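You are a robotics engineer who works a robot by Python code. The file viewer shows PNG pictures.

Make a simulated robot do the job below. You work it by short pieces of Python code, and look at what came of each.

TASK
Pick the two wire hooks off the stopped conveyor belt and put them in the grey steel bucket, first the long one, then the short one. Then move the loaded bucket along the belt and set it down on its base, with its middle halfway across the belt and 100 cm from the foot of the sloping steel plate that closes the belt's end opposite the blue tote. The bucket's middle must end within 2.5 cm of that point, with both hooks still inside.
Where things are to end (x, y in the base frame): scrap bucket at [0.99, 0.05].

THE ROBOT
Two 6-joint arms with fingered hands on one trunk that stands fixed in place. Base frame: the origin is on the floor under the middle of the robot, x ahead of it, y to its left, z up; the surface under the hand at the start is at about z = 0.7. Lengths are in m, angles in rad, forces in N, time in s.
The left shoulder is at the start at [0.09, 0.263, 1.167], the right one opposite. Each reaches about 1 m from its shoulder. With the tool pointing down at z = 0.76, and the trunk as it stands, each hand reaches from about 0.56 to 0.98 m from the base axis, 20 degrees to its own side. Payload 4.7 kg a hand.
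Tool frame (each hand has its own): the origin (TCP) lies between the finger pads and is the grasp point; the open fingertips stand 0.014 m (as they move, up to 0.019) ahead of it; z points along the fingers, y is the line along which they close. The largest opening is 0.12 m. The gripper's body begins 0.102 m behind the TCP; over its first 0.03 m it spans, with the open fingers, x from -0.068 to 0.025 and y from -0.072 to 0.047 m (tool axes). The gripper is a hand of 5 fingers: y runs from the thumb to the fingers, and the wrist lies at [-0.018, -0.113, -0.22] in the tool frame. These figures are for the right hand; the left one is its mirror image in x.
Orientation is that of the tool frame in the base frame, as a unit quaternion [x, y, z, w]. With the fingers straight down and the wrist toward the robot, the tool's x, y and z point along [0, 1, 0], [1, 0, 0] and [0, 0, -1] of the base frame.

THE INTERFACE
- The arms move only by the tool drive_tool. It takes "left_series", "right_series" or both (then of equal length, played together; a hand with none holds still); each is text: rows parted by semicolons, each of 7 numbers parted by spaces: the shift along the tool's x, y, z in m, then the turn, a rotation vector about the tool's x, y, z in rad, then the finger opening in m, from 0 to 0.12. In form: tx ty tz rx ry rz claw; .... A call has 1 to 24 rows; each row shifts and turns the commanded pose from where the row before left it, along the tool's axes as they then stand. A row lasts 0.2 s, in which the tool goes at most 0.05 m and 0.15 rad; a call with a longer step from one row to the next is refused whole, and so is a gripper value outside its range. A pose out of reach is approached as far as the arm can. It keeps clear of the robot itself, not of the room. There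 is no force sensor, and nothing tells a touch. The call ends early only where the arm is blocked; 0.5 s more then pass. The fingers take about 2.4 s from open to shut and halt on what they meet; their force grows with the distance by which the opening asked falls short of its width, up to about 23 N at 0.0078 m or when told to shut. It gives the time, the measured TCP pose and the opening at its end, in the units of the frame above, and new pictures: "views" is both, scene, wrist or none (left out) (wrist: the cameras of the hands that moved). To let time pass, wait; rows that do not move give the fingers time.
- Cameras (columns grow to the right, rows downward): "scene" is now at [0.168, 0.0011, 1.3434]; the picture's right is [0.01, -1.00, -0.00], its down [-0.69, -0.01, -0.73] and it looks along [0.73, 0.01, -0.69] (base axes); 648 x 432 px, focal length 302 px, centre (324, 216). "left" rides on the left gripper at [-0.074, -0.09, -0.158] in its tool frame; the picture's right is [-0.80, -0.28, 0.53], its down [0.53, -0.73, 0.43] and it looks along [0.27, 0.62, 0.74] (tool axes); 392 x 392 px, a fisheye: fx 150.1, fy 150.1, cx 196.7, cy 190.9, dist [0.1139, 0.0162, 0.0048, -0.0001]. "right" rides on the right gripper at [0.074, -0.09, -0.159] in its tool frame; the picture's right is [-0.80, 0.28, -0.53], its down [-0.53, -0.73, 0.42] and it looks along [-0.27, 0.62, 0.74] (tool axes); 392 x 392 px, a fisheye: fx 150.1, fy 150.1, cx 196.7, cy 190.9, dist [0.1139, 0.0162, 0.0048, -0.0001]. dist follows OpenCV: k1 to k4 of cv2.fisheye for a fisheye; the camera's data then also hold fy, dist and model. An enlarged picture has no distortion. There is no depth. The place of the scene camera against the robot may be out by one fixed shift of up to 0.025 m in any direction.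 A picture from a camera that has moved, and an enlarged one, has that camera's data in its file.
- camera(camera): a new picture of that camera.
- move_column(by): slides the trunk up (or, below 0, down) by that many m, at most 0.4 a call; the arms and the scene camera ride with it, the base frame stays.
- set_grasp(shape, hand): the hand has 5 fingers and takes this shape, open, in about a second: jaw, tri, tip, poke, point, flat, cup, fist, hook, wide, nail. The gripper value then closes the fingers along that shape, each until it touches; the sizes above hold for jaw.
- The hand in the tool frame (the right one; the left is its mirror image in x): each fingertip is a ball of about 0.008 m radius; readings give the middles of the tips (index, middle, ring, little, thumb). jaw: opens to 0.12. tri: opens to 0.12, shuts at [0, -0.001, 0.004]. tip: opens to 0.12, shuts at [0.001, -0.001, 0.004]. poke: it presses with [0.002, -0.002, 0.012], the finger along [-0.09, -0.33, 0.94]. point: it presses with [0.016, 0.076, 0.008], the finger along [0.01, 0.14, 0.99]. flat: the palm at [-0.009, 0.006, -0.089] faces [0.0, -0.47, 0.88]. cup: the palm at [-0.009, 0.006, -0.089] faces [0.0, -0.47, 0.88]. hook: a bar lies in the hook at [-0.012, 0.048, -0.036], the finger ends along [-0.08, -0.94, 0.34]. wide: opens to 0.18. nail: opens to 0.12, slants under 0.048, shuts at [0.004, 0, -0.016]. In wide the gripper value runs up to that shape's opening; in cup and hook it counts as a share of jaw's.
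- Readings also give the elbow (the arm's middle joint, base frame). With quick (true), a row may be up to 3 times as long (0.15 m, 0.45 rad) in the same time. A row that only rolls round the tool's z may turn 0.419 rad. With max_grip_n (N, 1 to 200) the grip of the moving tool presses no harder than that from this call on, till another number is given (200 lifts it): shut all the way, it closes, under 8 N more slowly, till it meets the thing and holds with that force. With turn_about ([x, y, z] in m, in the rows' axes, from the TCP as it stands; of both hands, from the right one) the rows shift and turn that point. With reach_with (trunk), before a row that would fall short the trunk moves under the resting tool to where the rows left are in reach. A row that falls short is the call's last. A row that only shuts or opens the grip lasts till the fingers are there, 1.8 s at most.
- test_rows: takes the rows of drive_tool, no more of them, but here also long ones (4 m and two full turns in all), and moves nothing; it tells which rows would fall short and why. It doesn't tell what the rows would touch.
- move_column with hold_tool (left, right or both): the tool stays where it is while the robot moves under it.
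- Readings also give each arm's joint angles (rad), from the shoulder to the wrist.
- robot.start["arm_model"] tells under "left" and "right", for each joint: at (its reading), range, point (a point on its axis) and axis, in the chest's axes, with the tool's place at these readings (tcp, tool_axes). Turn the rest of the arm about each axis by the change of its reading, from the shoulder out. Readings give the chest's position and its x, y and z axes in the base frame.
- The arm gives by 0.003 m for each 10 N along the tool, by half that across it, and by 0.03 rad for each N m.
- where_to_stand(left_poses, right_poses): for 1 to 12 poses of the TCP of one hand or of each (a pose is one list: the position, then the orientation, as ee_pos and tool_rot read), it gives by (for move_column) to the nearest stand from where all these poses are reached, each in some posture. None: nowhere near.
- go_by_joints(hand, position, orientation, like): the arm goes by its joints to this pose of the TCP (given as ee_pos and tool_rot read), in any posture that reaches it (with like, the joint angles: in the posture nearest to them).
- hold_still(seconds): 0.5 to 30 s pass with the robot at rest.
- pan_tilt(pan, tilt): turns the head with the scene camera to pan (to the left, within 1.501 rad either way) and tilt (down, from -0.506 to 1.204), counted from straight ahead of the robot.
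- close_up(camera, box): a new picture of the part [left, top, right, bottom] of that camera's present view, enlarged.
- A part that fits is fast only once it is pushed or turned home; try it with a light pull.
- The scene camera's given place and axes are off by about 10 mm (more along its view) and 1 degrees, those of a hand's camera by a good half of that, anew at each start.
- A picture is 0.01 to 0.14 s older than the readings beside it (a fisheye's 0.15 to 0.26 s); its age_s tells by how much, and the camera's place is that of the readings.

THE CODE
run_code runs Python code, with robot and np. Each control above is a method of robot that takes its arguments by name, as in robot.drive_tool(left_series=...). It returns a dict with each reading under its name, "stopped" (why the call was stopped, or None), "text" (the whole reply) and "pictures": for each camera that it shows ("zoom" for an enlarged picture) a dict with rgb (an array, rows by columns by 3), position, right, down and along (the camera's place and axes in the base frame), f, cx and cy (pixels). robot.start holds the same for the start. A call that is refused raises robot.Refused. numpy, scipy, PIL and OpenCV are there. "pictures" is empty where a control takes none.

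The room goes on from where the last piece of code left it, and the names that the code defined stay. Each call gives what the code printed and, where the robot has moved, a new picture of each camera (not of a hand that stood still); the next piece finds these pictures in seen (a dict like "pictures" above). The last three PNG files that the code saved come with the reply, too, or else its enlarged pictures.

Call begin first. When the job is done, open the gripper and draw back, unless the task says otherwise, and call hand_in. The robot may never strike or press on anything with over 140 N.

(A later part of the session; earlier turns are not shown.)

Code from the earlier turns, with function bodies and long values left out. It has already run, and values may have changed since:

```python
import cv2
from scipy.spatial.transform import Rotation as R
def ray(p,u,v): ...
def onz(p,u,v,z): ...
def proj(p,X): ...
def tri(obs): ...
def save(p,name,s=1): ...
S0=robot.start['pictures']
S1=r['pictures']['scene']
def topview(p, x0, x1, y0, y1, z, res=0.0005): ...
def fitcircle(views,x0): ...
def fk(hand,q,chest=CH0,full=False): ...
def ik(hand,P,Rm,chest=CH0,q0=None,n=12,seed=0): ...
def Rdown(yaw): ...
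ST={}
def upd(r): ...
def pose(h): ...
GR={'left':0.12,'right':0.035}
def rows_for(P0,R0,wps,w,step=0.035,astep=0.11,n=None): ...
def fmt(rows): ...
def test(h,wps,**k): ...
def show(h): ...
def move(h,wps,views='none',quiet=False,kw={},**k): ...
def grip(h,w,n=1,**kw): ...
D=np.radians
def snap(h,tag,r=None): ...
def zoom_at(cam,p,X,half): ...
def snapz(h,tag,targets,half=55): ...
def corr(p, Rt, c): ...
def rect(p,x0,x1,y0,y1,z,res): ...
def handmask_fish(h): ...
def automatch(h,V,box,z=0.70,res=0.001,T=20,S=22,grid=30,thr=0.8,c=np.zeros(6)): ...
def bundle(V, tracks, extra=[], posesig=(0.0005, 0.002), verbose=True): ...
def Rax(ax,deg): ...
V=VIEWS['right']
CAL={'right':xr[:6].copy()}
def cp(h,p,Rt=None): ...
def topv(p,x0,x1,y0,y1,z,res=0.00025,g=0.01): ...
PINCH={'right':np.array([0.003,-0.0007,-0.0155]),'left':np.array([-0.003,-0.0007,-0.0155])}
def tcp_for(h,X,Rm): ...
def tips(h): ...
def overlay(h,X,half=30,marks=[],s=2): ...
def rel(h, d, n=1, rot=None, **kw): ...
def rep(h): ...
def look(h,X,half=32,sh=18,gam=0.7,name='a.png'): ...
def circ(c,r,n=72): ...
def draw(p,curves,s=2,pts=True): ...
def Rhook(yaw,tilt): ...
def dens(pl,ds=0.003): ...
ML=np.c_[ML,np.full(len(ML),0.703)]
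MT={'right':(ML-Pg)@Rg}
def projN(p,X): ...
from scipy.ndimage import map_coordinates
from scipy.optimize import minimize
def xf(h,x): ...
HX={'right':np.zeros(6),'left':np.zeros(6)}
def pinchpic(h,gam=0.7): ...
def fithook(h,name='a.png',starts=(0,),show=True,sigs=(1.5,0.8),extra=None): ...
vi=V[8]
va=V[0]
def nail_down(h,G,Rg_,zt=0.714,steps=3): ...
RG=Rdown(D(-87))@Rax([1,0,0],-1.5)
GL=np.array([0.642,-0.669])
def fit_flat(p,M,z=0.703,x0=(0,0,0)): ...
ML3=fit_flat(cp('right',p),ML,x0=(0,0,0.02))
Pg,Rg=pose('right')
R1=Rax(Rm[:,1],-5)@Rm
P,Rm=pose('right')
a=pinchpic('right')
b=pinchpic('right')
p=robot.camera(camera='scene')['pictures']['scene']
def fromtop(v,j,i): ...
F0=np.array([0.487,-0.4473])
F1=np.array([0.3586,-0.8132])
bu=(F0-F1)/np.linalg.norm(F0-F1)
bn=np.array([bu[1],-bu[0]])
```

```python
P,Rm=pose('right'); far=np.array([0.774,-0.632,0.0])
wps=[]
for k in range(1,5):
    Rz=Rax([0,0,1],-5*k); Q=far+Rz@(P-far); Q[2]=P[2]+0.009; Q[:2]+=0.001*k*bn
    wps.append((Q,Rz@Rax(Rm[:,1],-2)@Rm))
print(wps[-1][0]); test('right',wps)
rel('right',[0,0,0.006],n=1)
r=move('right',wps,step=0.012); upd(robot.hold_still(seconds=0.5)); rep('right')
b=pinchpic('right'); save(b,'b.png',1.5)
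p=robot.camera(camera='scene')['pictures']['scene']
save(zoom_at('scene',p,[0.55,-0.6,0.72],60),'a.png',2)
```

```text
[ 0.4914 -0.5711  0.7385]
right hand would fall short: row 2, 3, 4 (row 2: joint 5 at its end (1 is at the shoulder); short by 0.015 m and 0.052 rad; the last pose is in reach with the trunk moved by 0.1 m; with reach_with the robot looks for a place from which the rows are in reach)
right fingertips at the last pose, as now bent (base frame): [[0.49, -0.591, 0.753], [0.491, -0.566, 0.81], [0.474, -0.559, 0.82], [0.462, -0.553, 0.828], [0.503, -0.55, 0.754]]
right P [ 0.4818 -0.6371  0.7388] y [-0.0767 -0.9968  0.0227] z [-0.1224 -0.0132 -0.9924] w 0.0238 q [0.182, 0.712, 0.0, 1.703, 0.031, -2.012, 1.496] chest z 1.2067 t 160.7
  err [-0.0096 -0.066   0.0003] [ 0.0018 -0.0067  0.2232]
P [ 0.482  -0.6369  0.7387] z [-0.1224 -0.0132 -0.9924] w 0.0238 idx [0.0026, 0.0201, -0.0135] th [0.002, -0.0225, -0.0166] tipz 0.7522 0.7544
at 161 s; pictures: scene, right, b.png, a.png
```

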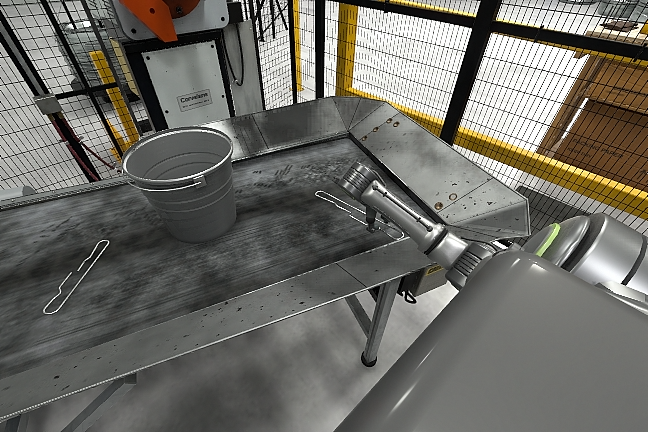

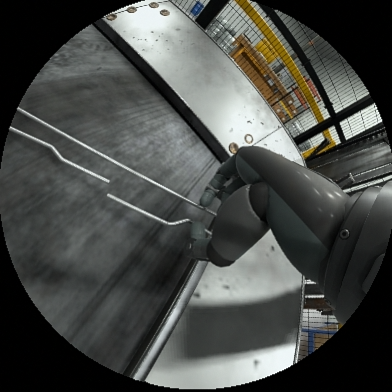

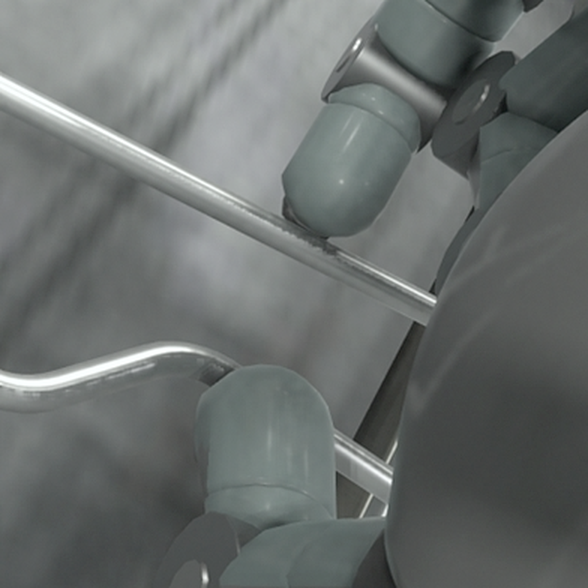

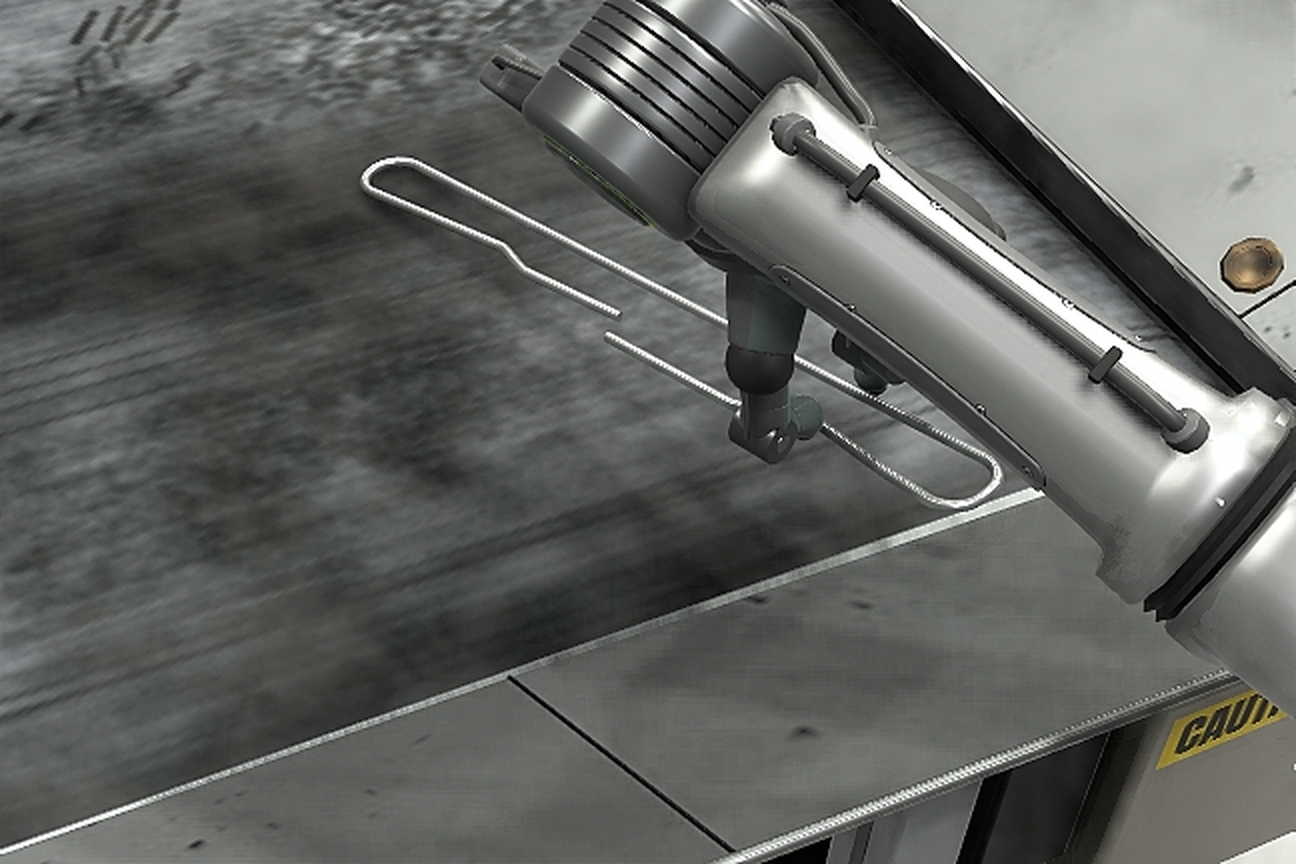

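```python
def test(h,wps,**k):
    P0,R0=pose(h); rows=rows_for(P0,R0,wps,GR[h],**k)
    if len(rows)>24: rows=rows_for(P0,R0,wps,GR[h],step=0.15,astep=0.3)
    t=robot.test_rows(**{h+'_series':fmt(rows)})['text']; ok=t.startswith('every row is in reach')
    if not ok: print(t)
    return ok
def go(h,wps,**k):
    assert test(h,wps), 'not in reach'
    r=move(h,wps,**k)
    assert not r['stopped'], r['stopped']
    return r
r=upd(robot.move_column(by=0.12,hold_tool='right')); show('right'); print(r['stopped'])
r=go('right',wps[1:],step=0.012); upd(robot.hold_still(seconds=0.5)); rep('right')
b=pinchpic('right'); save(b,'b.png',1.5)
p=robot.camera(camera='scene')['pictures']['scene']
save(zoom_at('scene',p,[0.55,-0.6,0.72],60),'a.png',2)
```

```text
right P [ 0.4819 -0.6369  0.7386] y [-0.0767 -0.9968  0.0227] z [-0.1224 -0.0132 -0.9924] w 0.0238 q [0.159, 0.565, 0.0, 1.433, -0.11, -1.721, 1.517] chest z 1.3255 t 163.8
None
right P [ 0.4915 -0.5689  0.7383] y [-0.2894 -0.9567  0.031 ] z [-0.1301  0.0073 -0.9915] w 0.0238 q [0.236, 0.447, 0.0, 1.415, -0.204, -1.92, 1.682] chest z 1.3256 t 165.9
  err [ 0.0001  0.0022 -0.0002] [-0.0052  0.0009  0.0061]
P [ 0.4916 -0.5687  0.7383] z [-0.1301  0.0073 -0.9915] w 0.0238 idx [0.0026, 0.0201, -0.0135] th [0.002, -0.0225, -0.0166] tipz 0.752 0.7538
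at 166 s; pictures: scene, right, left, b.png, a.png
```

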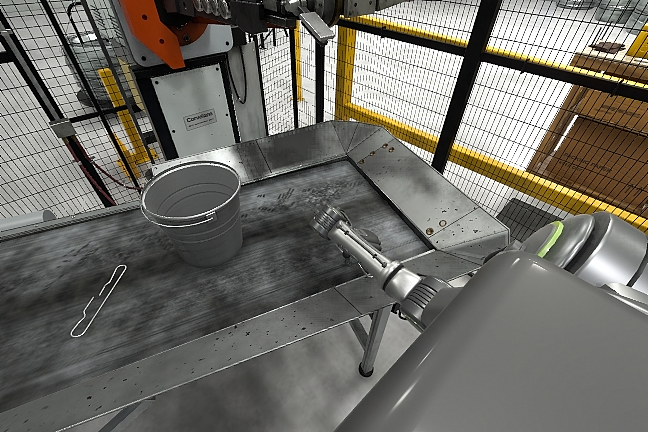

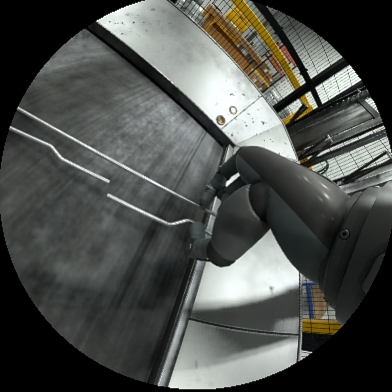

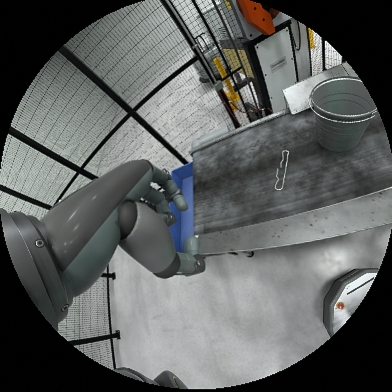

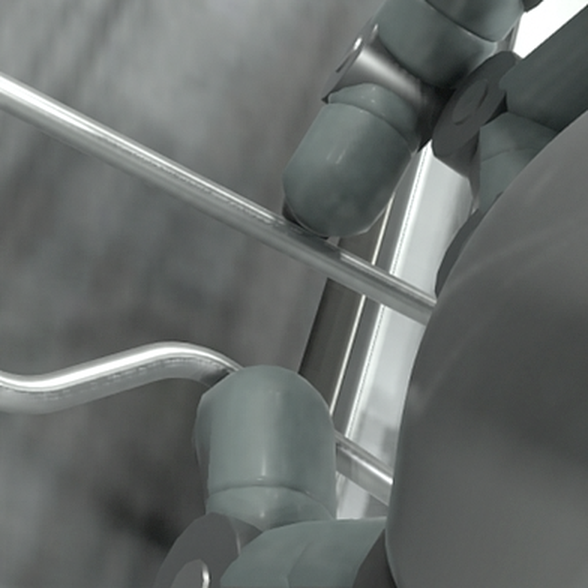

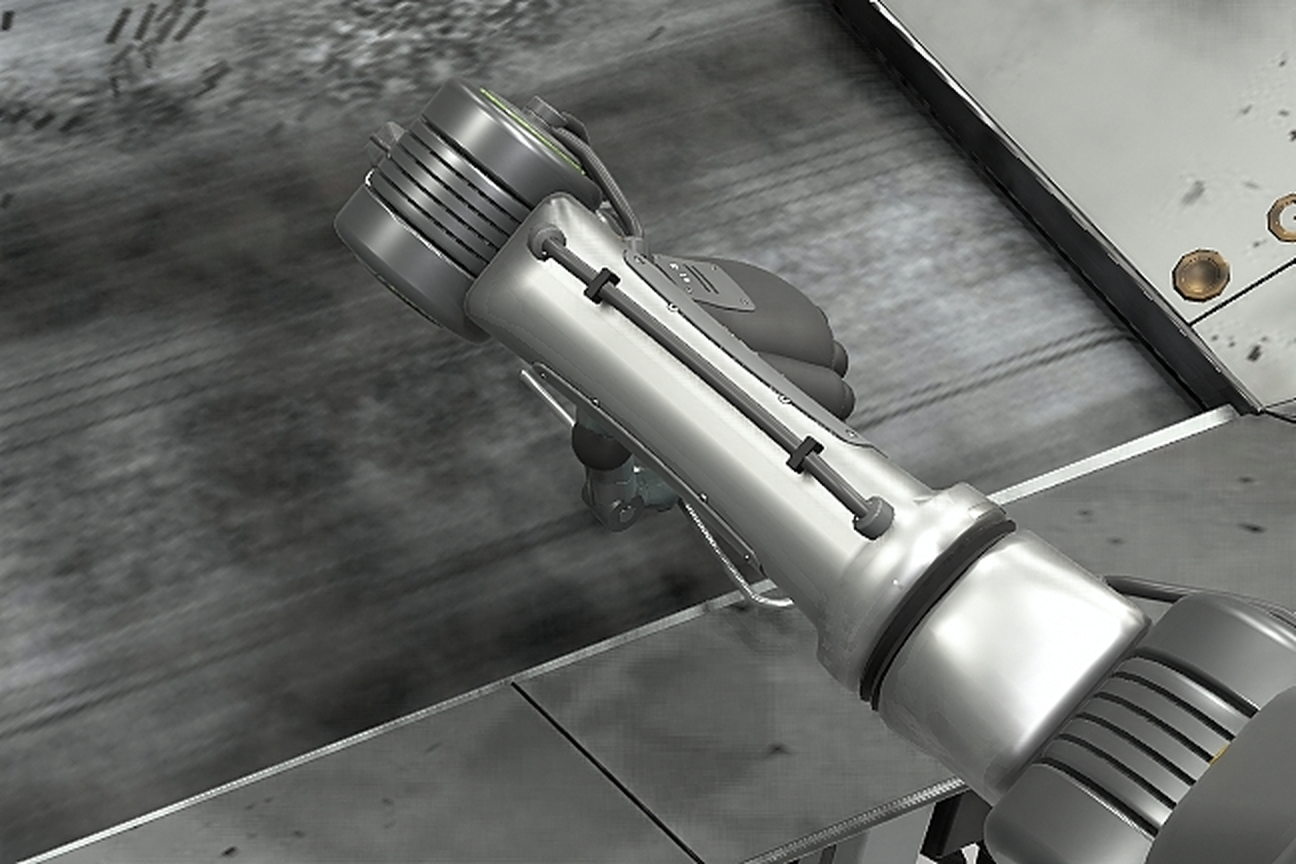

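```python
ims=[pinchpic('right')]
for d in (0.004,0.002,0.002,0.002):
    rel('right',[0,0,-d]); upd(robot.hold_still(seconds=0.5)); rep('right'); ims.append(pinchpic('right'))
p=robot.camera(camera='scene')['pictures']['scene']
zz=zoom_at('scene',p,[0.44,-0.56,0.74],25)
ims.append(cv2.resize(np.asarray(zz['rgb']).astype(np.uint8)[:,108:540],(392,392)))
save(np.vstack([np.hstack(ims[:3]),np.hstack(ims[3:])]),'a.png',1.3)
```

```text
P [ 0.4922 -0.5705  0.7346] z [-0.1301  0.0073 -0.9915] w 0.0239 idx [0.0029, 0.0211, -0.0146] th [0.002, -0.0225, -0.0166] tipz 0.7494 0.7501
P [ 0.4908 -0.5704  0.7332] z [-0.1301  0.0073 -0.9915] w 0.0238 idx [0.0029, 0.0211, -0.0146] th [0.002, -0.0225, -0.0166] tipz 0.748 0.7487
P [ 0.4919 -0.57    0.7303] z [-0.1301  0.0073 -0.9915] w 0.0238 idx [0.0029, 0.0211, -0.0146] th [0.002, -0.0225, -0.0166] tipz 0.7451 0.7458
P [ 0.491  -0.5696  0.7284] z [-0.1301  0.0073 -0.9915] w 0.024 idx [0.0029, 0.0211, -0.0146] th [0.002, -0.0225, -0.0166] tipz 0.7432 0.7439
at 171 s; pictures: scene, right, a.png
```

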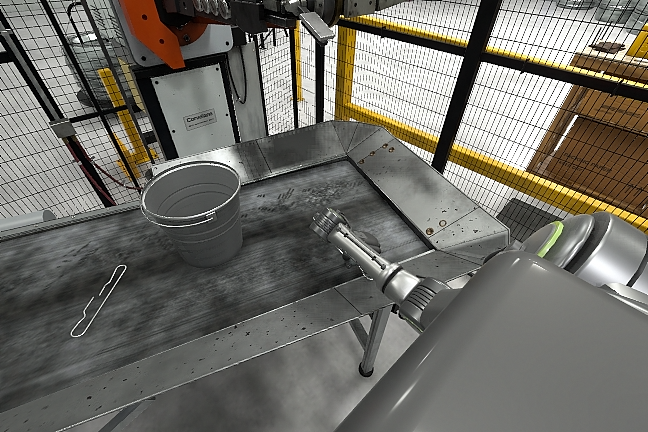

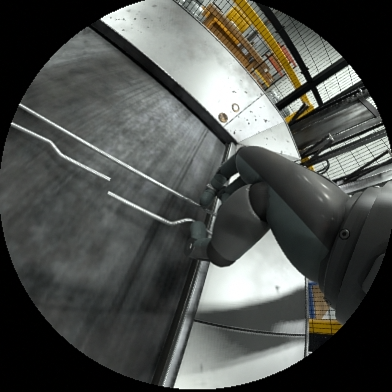

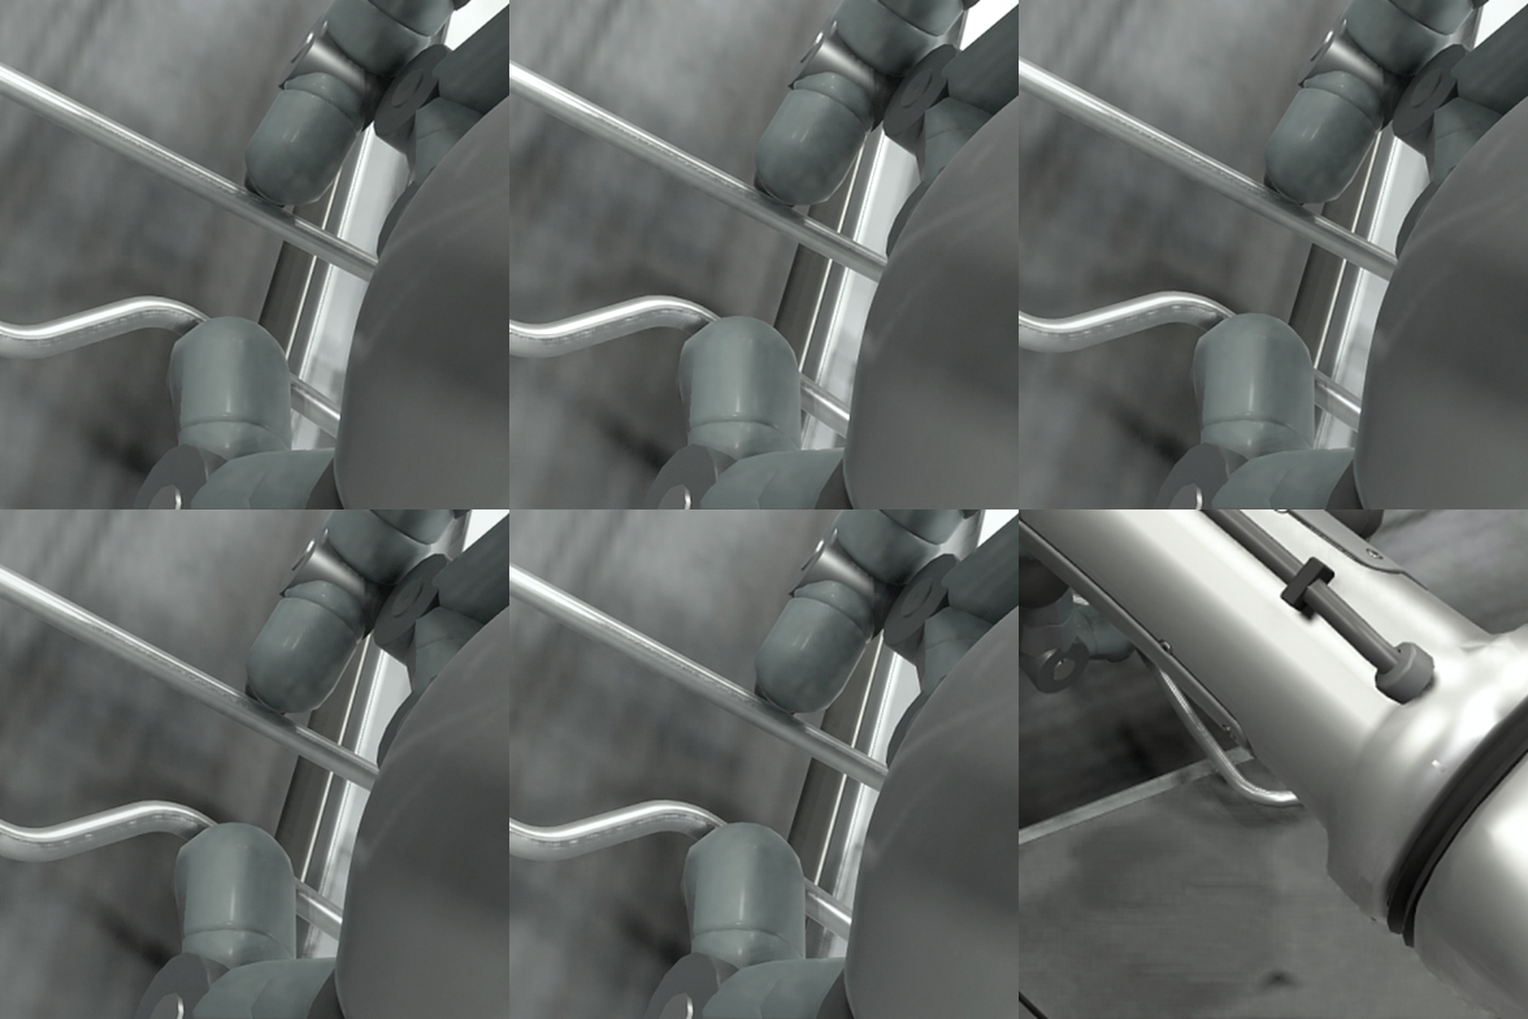

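```python
rel('right',[0,0,-0.001]); rep('right')
grip('right',0.046,n=2,max_grip_n=5)
rel('right',[0,0,0.03],n=3)
r=go('right',[([0.56,-0.62,0.84],Rdown(D(-80)))])
r=go('right',[([0.56,-0.62,0.85],Rdown(D(0)))])
r=upd(robot.move_column(by=-0.10,hold_tool='right'))
r=upd(robot.set_grasp(shape='tri',hand='right')); print(r['right_fingertips'])
for w in (0.03,0.02,0.055):
    GR['right']=w; r=upd(robot.drive_tool(right_series=fmt([[0]*6+[w]]*2),max_grip_n=200)); print(w,r['right_width'],r['right_fingertips'])
r=go('right',[([0.56,-0.60,0.84],Rdown(D(40)))])
upd(robot.hold_still(seconds=0.5))
p=robot.camera(camera='right')['pictures']['right']; pA=cp('right',p)
zA=cp('right',zoom_at('right',p,[0.52,-0.58,0.73],70)); save(zA,'a.png',2)
p=robot.camera(camera='scene')['pictures']['scene']
save(zoom_at('scene',p,[0.55,-0.6,0.72],60),'b.png',2)
```

```text
P [ 0.4942 -0.5698  0.7272] z [-0.1301  0.0073 -0.9915] w 0.0239 idx [0.0029, 0.0211, -0.0146] th [0.002, -0.0225, -0.0166] tipz 0.742 0.7427
width 0.0459 tips [0.0022, 0.0318, -0.0151] [0.0013, -0.0322, -0.016] None
right P [ 0.559  -0.6209  0.8394] y [ 0.1695 -0.9855 -0.0018] z [ 0.0018  0.0022 -1.    ] w 0.0459 q [0.223, 0.663, 0.0, 1.62, 0.028, -1.724, 1.367] chest z 1.3256 t 177.1
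  err [-0.001  -0.0009 -0.0006] [ 0.0022 -0.0018 -0.0043]
right P [ 0.5585 -0.6217  0.8502] y [ 1.     -0.0042  0.    ] z [-0.     -0.0028 -1.    ] w 0.0459 q [0.035, 0.955, 0.0, 1.574, 0.939, -0.958, 0.023] chest z 1.3261 t 180.7
  err [-0.0015 -0.0017  0.0002] [-0.0028  0.     -0.0042]
[[0.0094, 0.068, 0.0042], [-0.0107, 0.0606, 0.005], [-0.03, -0.0083, -0.0652], [-0.0437, -0.0095, -0.0743], [0.0012, -0.0673, 0.003]]
0.03 0.0298 [[0.0102, 0.0243, 0.0049], [-0.0109, 0.0231, 0.0045], [-0.03, -0.0083, -0.0652], [-0.0437, -0.0095, -0.0743], [-0.0008, -0.0239, 0.0029]]
0.02 0.0205 [[0.01, 0.0182, 0.0049], [-0.0114, 0.0177, 0.0056], [-0.0294, -0.0088, -0.0661], [-0.0431, -0.0096, -0.0741], [0.0001, -0.0189, 0.0029]]
0.055 0.0534 [[0.01, 0.0364, 0.0049], [-0.0097, 0.0354, 0.0048], [-0.0295, -0.0079, -0.0665], [-0.0431, -0.0096, -0.0741], [0.0001, -0.0362, 0.0035]]
right P [ 0.5601 -0.5994  0.8398] y [0.7667 0.6421 0.0036] z [ 0.0017  0.0036 -1.    ] w 0.0534 q [0.171, 1.093, 0.0, 1.468, 1.534, -1.206, -0.798] chest z 1.2265 t 191.4
  err [ 0.0001  0.0006 -0.0002] [ 0.0036 -0.0017 -0.001 ]
at 192 s; pictures: scene, right, left, a.png, b.png
```

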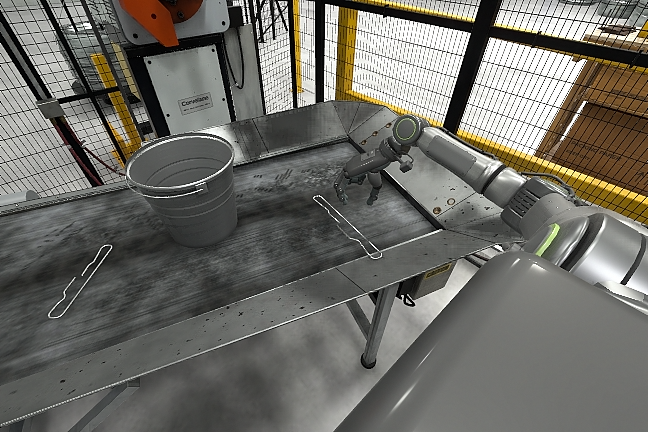

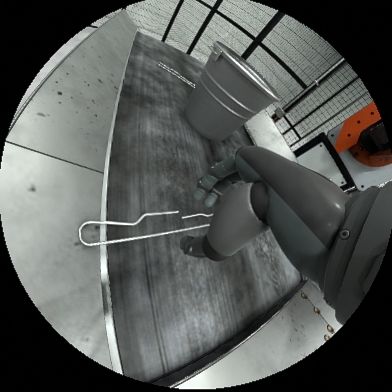

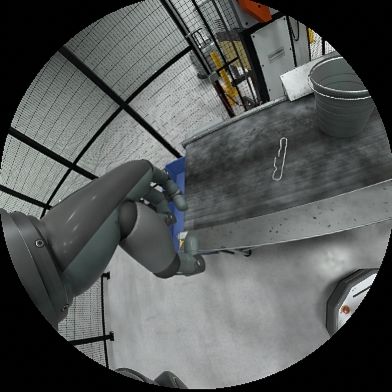

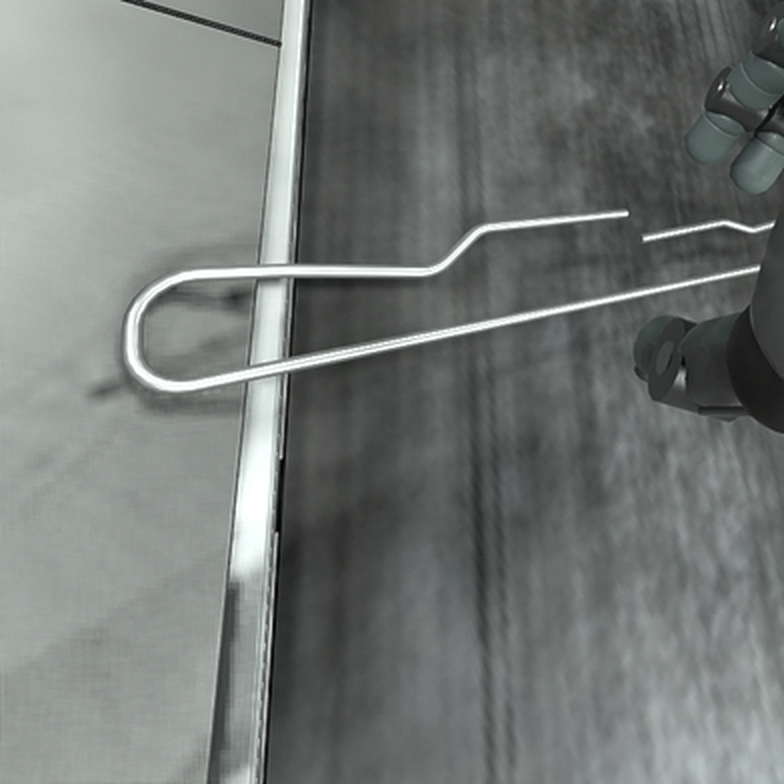

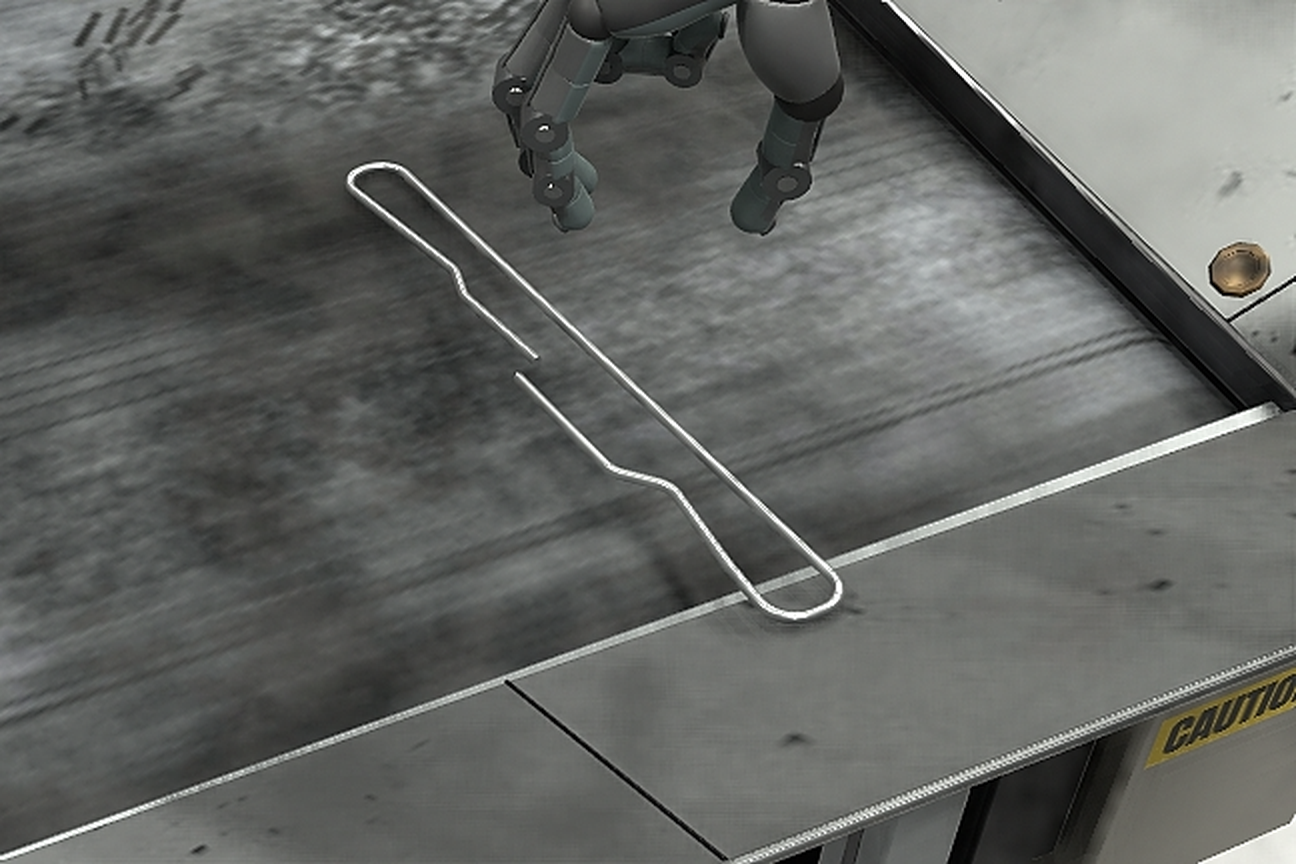

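```python
GR['right']=0.07
r=go('right',[([0.58,-0.58,0.81],Rdown(D(72)))])
upd(robot.hold_still(seconds=0.5))
p=robot.camera(camera='right')['pictures']['right']; pB=cp('right',p)
zB=cp('right',zoom_at('right',p,[0.53,-0.58,0.73],70))
def ridge(p,k=7):
    g=cv2.cvtColor(np.asarray(p['rgb']).astype(np.uint8),cv2.COLOR_RGB2GRAY).astype(np.float32)
    return np.minimum(cv2.morphologyEx(g,cv2.MORPH_TOPHAT,np.ones((k,k),np.uint8)),70)/70
def fit6(views,M0,sigs=(4,2,1)):
    # views: list of (pic, ridge image, scale); M0: start guess in base frame
    c=M0.mean(0);x=np.zeros(6);sc=np.array([.002]*3+[.02]*3)
    def T(x): return (M0-c)@R.from_rotvec(x[3:]).as_matrix().T+c+x[:3]
    ins=[]
    for p,t,s in views:
        uv=projN(p,M0);H,W_=t.shape; ins.append((uv[:,0]>8)&(uv[:,0]<W_-8)&(uv[:,1]>8)&(uv[:,1]<H-8))
    for sg in sigs:
        ts=[cv2.GaussianBlur(t,(0,0),sg*s) for p,t,s in views]
        def f(y):
            W=T(y*sc);e=0
            for (p,_,s),t,m in zip(views,ts,ins):
                uv=projN(p,W[m])-0.5; e-=map_coordinates(t,[uv[:,1],uv[:,0]],order=1).mean()
            return e
        s_=minimize(f,x/sc,method='BFGS',options=dict(eps=0.02,maxiter=80));x=s_.x*sc
    print('fit6',x,s_.fun);return T(x)
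# start guess
P0=np.array([0.4935,-0.5697,0.7272]);R0=R.from_matrix(wps[-1][1]).as_matrix()
M0=P0+MT['right']@R0.T
WL=fit6([(zA,ridge(zA,15),1),(zB,ridge(zB,15),1)],M0,sigs=(6,3,1.5))
save(np.hstack([draw(zA,[WL]),draw(zB,[WL])]),'a.png')
# hook frame
def hookframe(W,M):
    cw,cm=W.mean(0),M.mean(0);U,S,Vt=np.linalg.svd((W-cw).T@(M-cm));Rr=U@np.diag([1,1,np.linalg.det(U@Vt)])@Vt
    return Rr,cw-Rr@cm
Rh,th=hookframe(WL,ML)
Gm=np.array([0.692,-0.6525,0.703]); G=Rh@Gm+th; ax=Rh@np.array([np.cos(D(6.1)),np.sin(D(6.1)),0])
print('grasp',G,'axis',ax,'normal',Rh[:,2],'low',WL[WL[:,2].argmin()],'high',WL[WL[:,2].argmax()])
```

```text
right P [ 0.5814 -0.5787  0.8091] y [0.314  0.9494 0.0026] z [ 0.0043  0.0013 -1.    ] w 0.0682 q [0.407, 0.932, 0.0, 1.147, 1.513, -1.607, -1.422] chest z 1.2262 t 193.6
  err [ 0.0014  0.0013 -0.0009] [ 0.0014 -0.0043 -0.0053]
fit6 [-0.0013 -0.0012  0.0025  0.0221 -0.0168  0.0082] -1.5146922
grasp [ 0.5455 -0.5746  0.7316] axis [ 0.9713 -0.205  -0.1208] normal [ 0.1114 -0.0569  0.9921] low [ 0.7796 -0.6315  0.702 ] high [ 0.4223 -0.5441  0.7472]
at 194 s; pictures: scene, right, a.png
```

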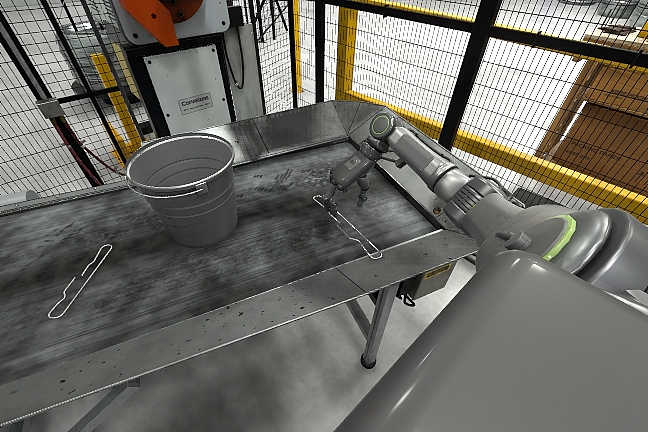

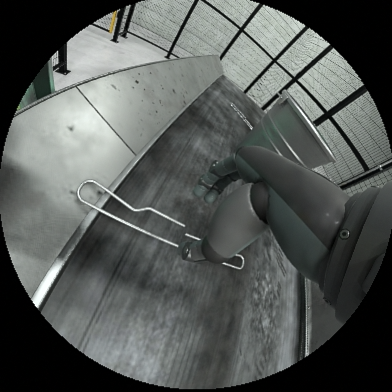

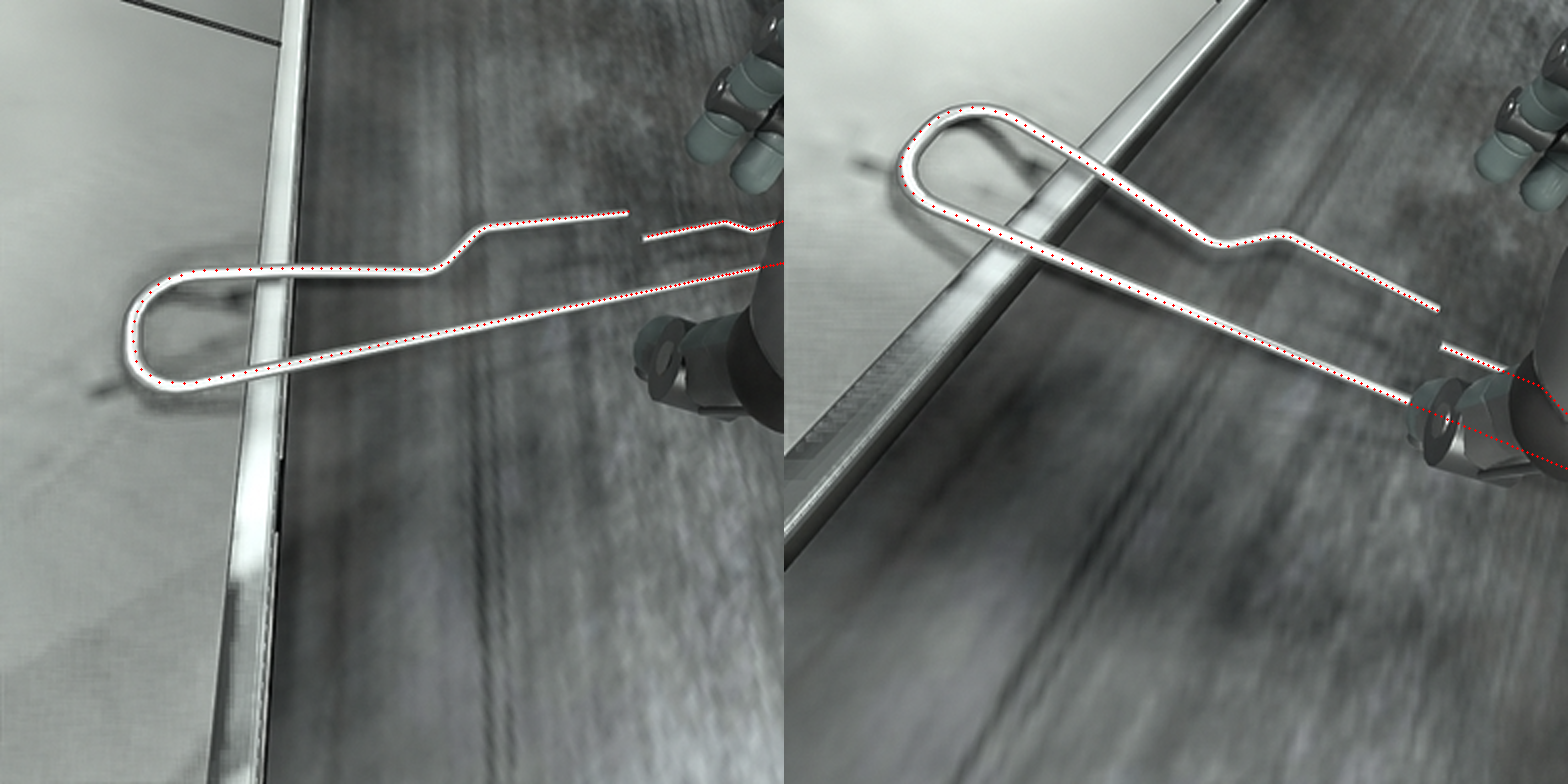

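```python
PINCH['right']=np.array([0.0,0.0,-0.0055])
RT=Rhook(78,10); print(RT)
TP=tcp_for('right',G,RT)
r=go('right',[(TP+[0,0,0.05],RT)])
upd(robot.hold_still(seconds=0.5))
r=go('right',[(TP,RT)],step=0.012)
upd(robot.hold_still(seconds=0.5)); print(tips('right')[[0,1,4]])
look('right',G,half=50,sh=30);
```

```text
[[-0.9633  0.2079  0.1699]
 [ 0.2048  0.9781 -0.0361]
 [-0.1736  0.     -0.9848]]
right P [ 0.5461 -0.5766  0.7776] y [ 0.2005  0.9797 -0.0088] z [ 0.166  -0.0428 -0.9852] w 0.0682 q [0.22, 0.962, 0.0, 1.328, 1.573, -1.447, -1.58] chest z 1.2262 t 195.6
  err [-0.0003 -0.0018  0.0014] [-0.0081  0.0043  0.0075]
right P [ 0.5448 -0.5753  0.7242] y [0.2092 0.9779 0.0042] z [ 0.1689 -0.0319 -0.9851] w 0.0682 q [0.216, 0.887, 0.0, 1.23, 1.524, -1.414, -1.676] chest z 1.2262 t 197.7
  err [-0.0016 -0.0005 -0.002 ] [ 0.0045  0.0009 -0.0013]
[[ 0.5441 -0.5316  0.7174]
 [ 0.564  -0.5349  0.7212]
 [ 0.5354 -0.6192  0.7213]]
at 198 s; pictures: scene, right, a.png
```

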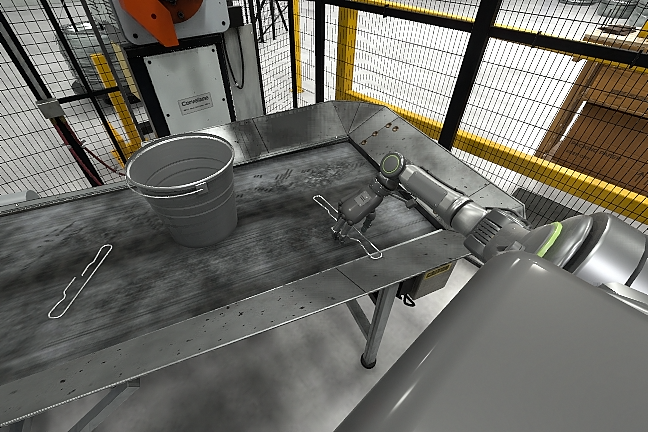

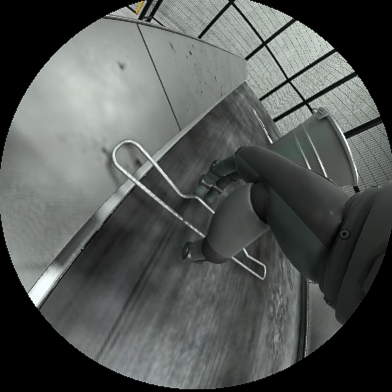

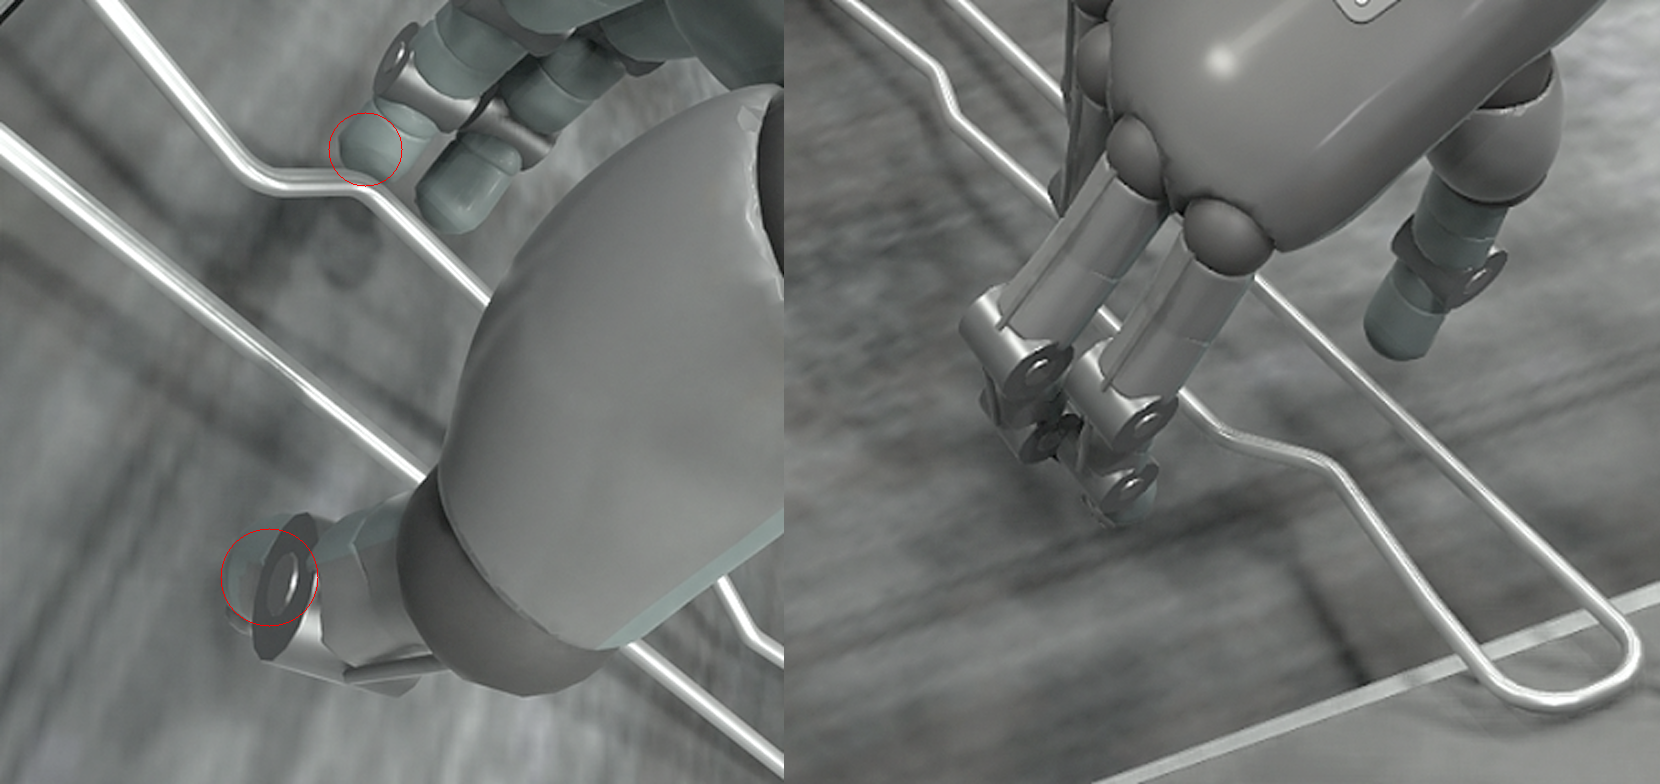

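```python
rel('right',[0.005,-0.001,0.001])
grip('right',0.0,n=1,max_grip_n=6); grip('right',0.0,n=6); grip('right',0.0,n=4,max_grip_n=20)
print(ST['right_fingertips'])
Pg,Rg=pose('right'); MT['right']=(WL-Pg)@Rg; HX['right']=np.zeros(6)
W=fithook('right',name='a.png',sigs=(2.5,1.5,0.8))
rel('right',[0,0,0.03],n=4); upd(robot.hold_still(seconds=1.0)); rep('right')
W=fithook('right',name='b.png',starts=(0,0.05))
look('right',G+[0,0,0.03],half=50,sh=30,name='c.png');
```

```text
width 0.0388 tips [0.0099, 0.0211, 0.0051] [0.0, -0.0339, 0.0041] None
width 0.0314 tips [0.0116, 0.0191, 0.0037] [0.0005, -0.0283, 0.0034] None
width 0.0091 tips [0.0088, 0.003, 0.0034] [0.0005, -0.0101, 0.0018] None
[[0.0088, 0.003, 0.0034], [-0.0109, 0.0071, 0.0007], [-0.0304, -0.0056, -0.0787], [-0.0438, -0.0059, -0.0838], [0.0005, -0.0101, 0.0018]]
fit -0.302 shift [-0.002  -0.0021 -0.0001] rot deg [ 1.2 -3.2 -2.3] lowest [ 0.7836 -0.6265  0.7159] highest [ 0.4197 -0.556   0.7401]
P [ 0.5493 -0.5761  0.7564] z [ 0.1667 -0.0337 -0.9854] w 0.0012 idx [0.011, 0.0, 0.0049] th [-0.0008, -0.0085, 0.0034] tipz 0.7497 0.7532
fit -0.259 shift [-0.0025 -0.0016 -0.0003] rot deg [2.2 1.5 0.1] lowest [ 0.7797 -0.6344  0.7265] highest [ 0.4226 -0.5495  0.7834]
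at 206 s; pictures: scene, right, a.png, b.png, c.png
```

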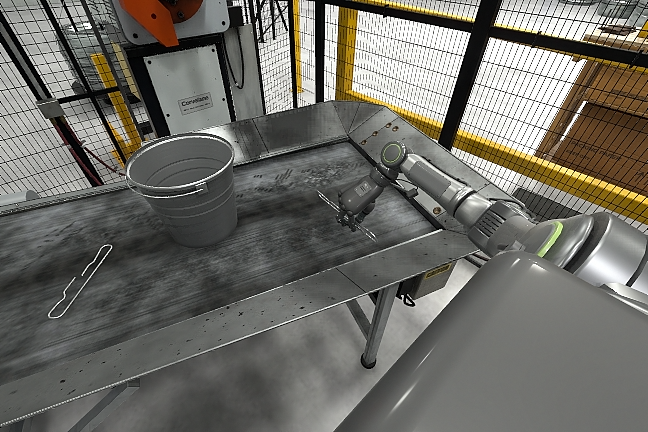

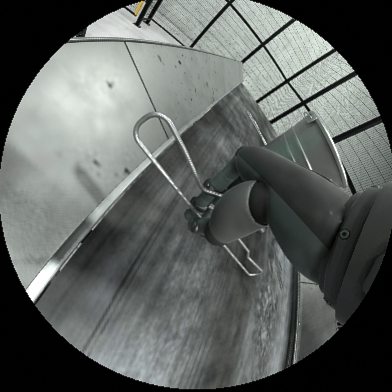

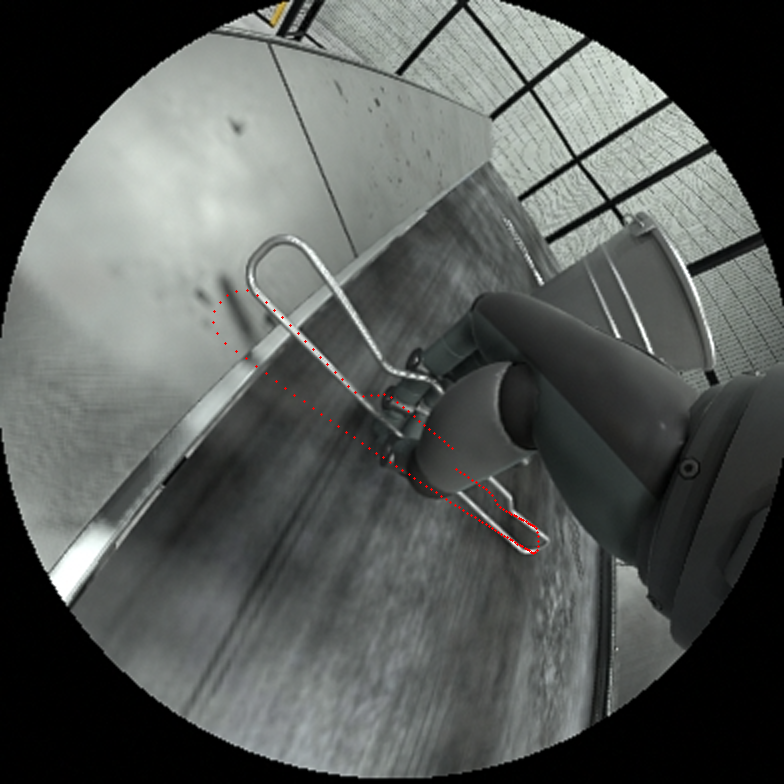

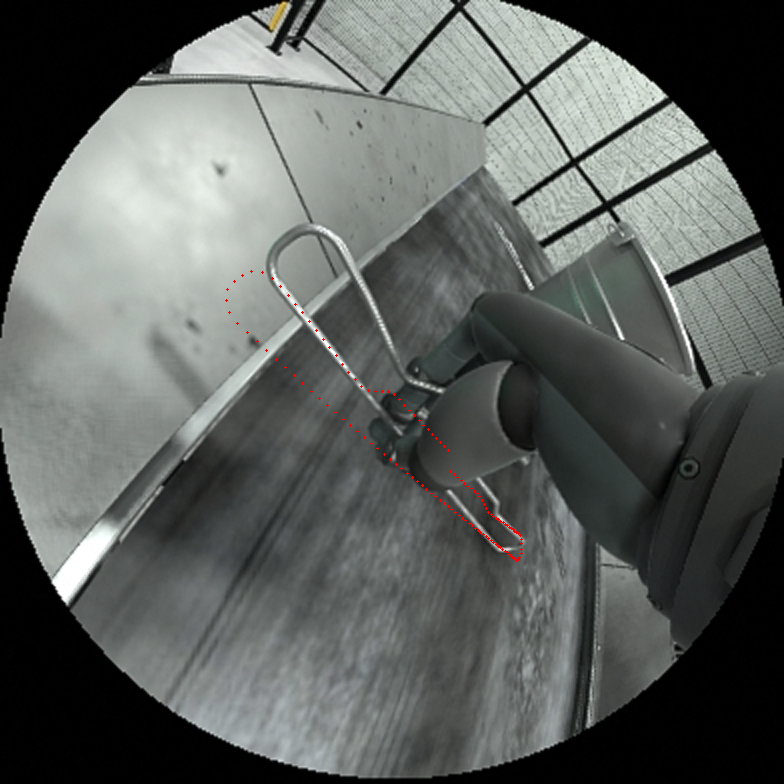

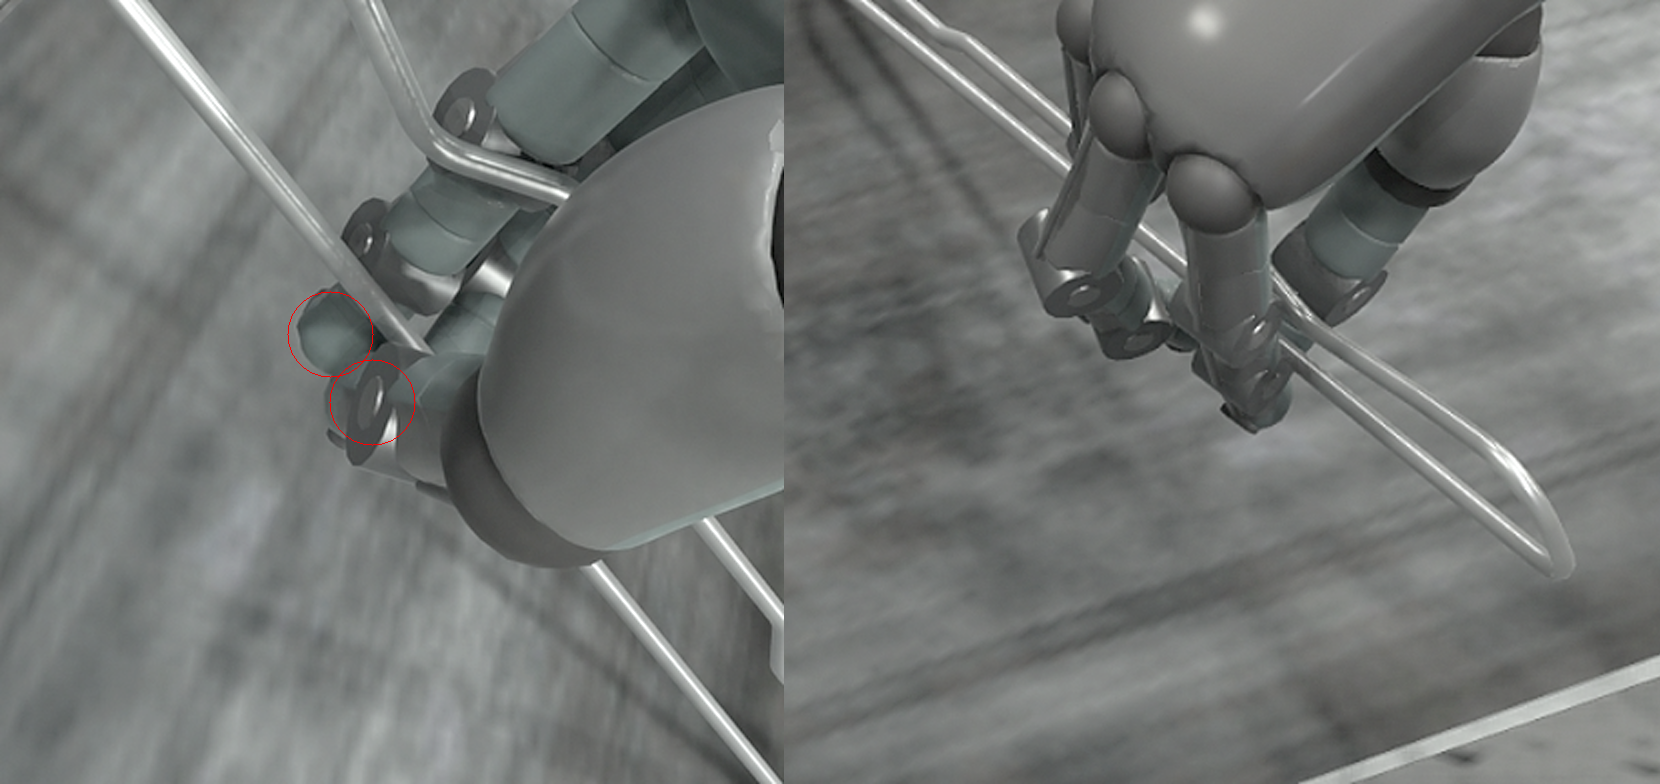

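```python
p=robot.camera(camera='right')['pictures']['right']; pC=cp('right',p); P,Rm=pose('right')
z1=cp('right',robot.close_up(camera='right',box=[120,100,230,240])['pictures']['zoom'])
z2=cp('right',robot.close_up(camera='right',box=[205,215,280,290])['pictures']['zoom'])
ps=robot.camera(camera='scene')['pictures']['scene']
zs=zoom_at('scene',ps,[0.58,-0.58,0.75],50)
save(np.hstack([cv2.resize(np.asarray(z['rgb']).astype(np.uint8),None,fx=2,fy=2,interpolation=cv2.INTER_CUBIC)[:784] for z in (z1,z2)]) if z1['rgb'].shape[0]==z2['rgb'].shape[0] else z1,'a.png')
save(zs,'b.png',2)
print(z1['rgb'].shape,z2['rgb'].shape)
```

```text
(392, 392, 3) (392, 392, 3)
at 206 s; pictures: a.png, b.png
```

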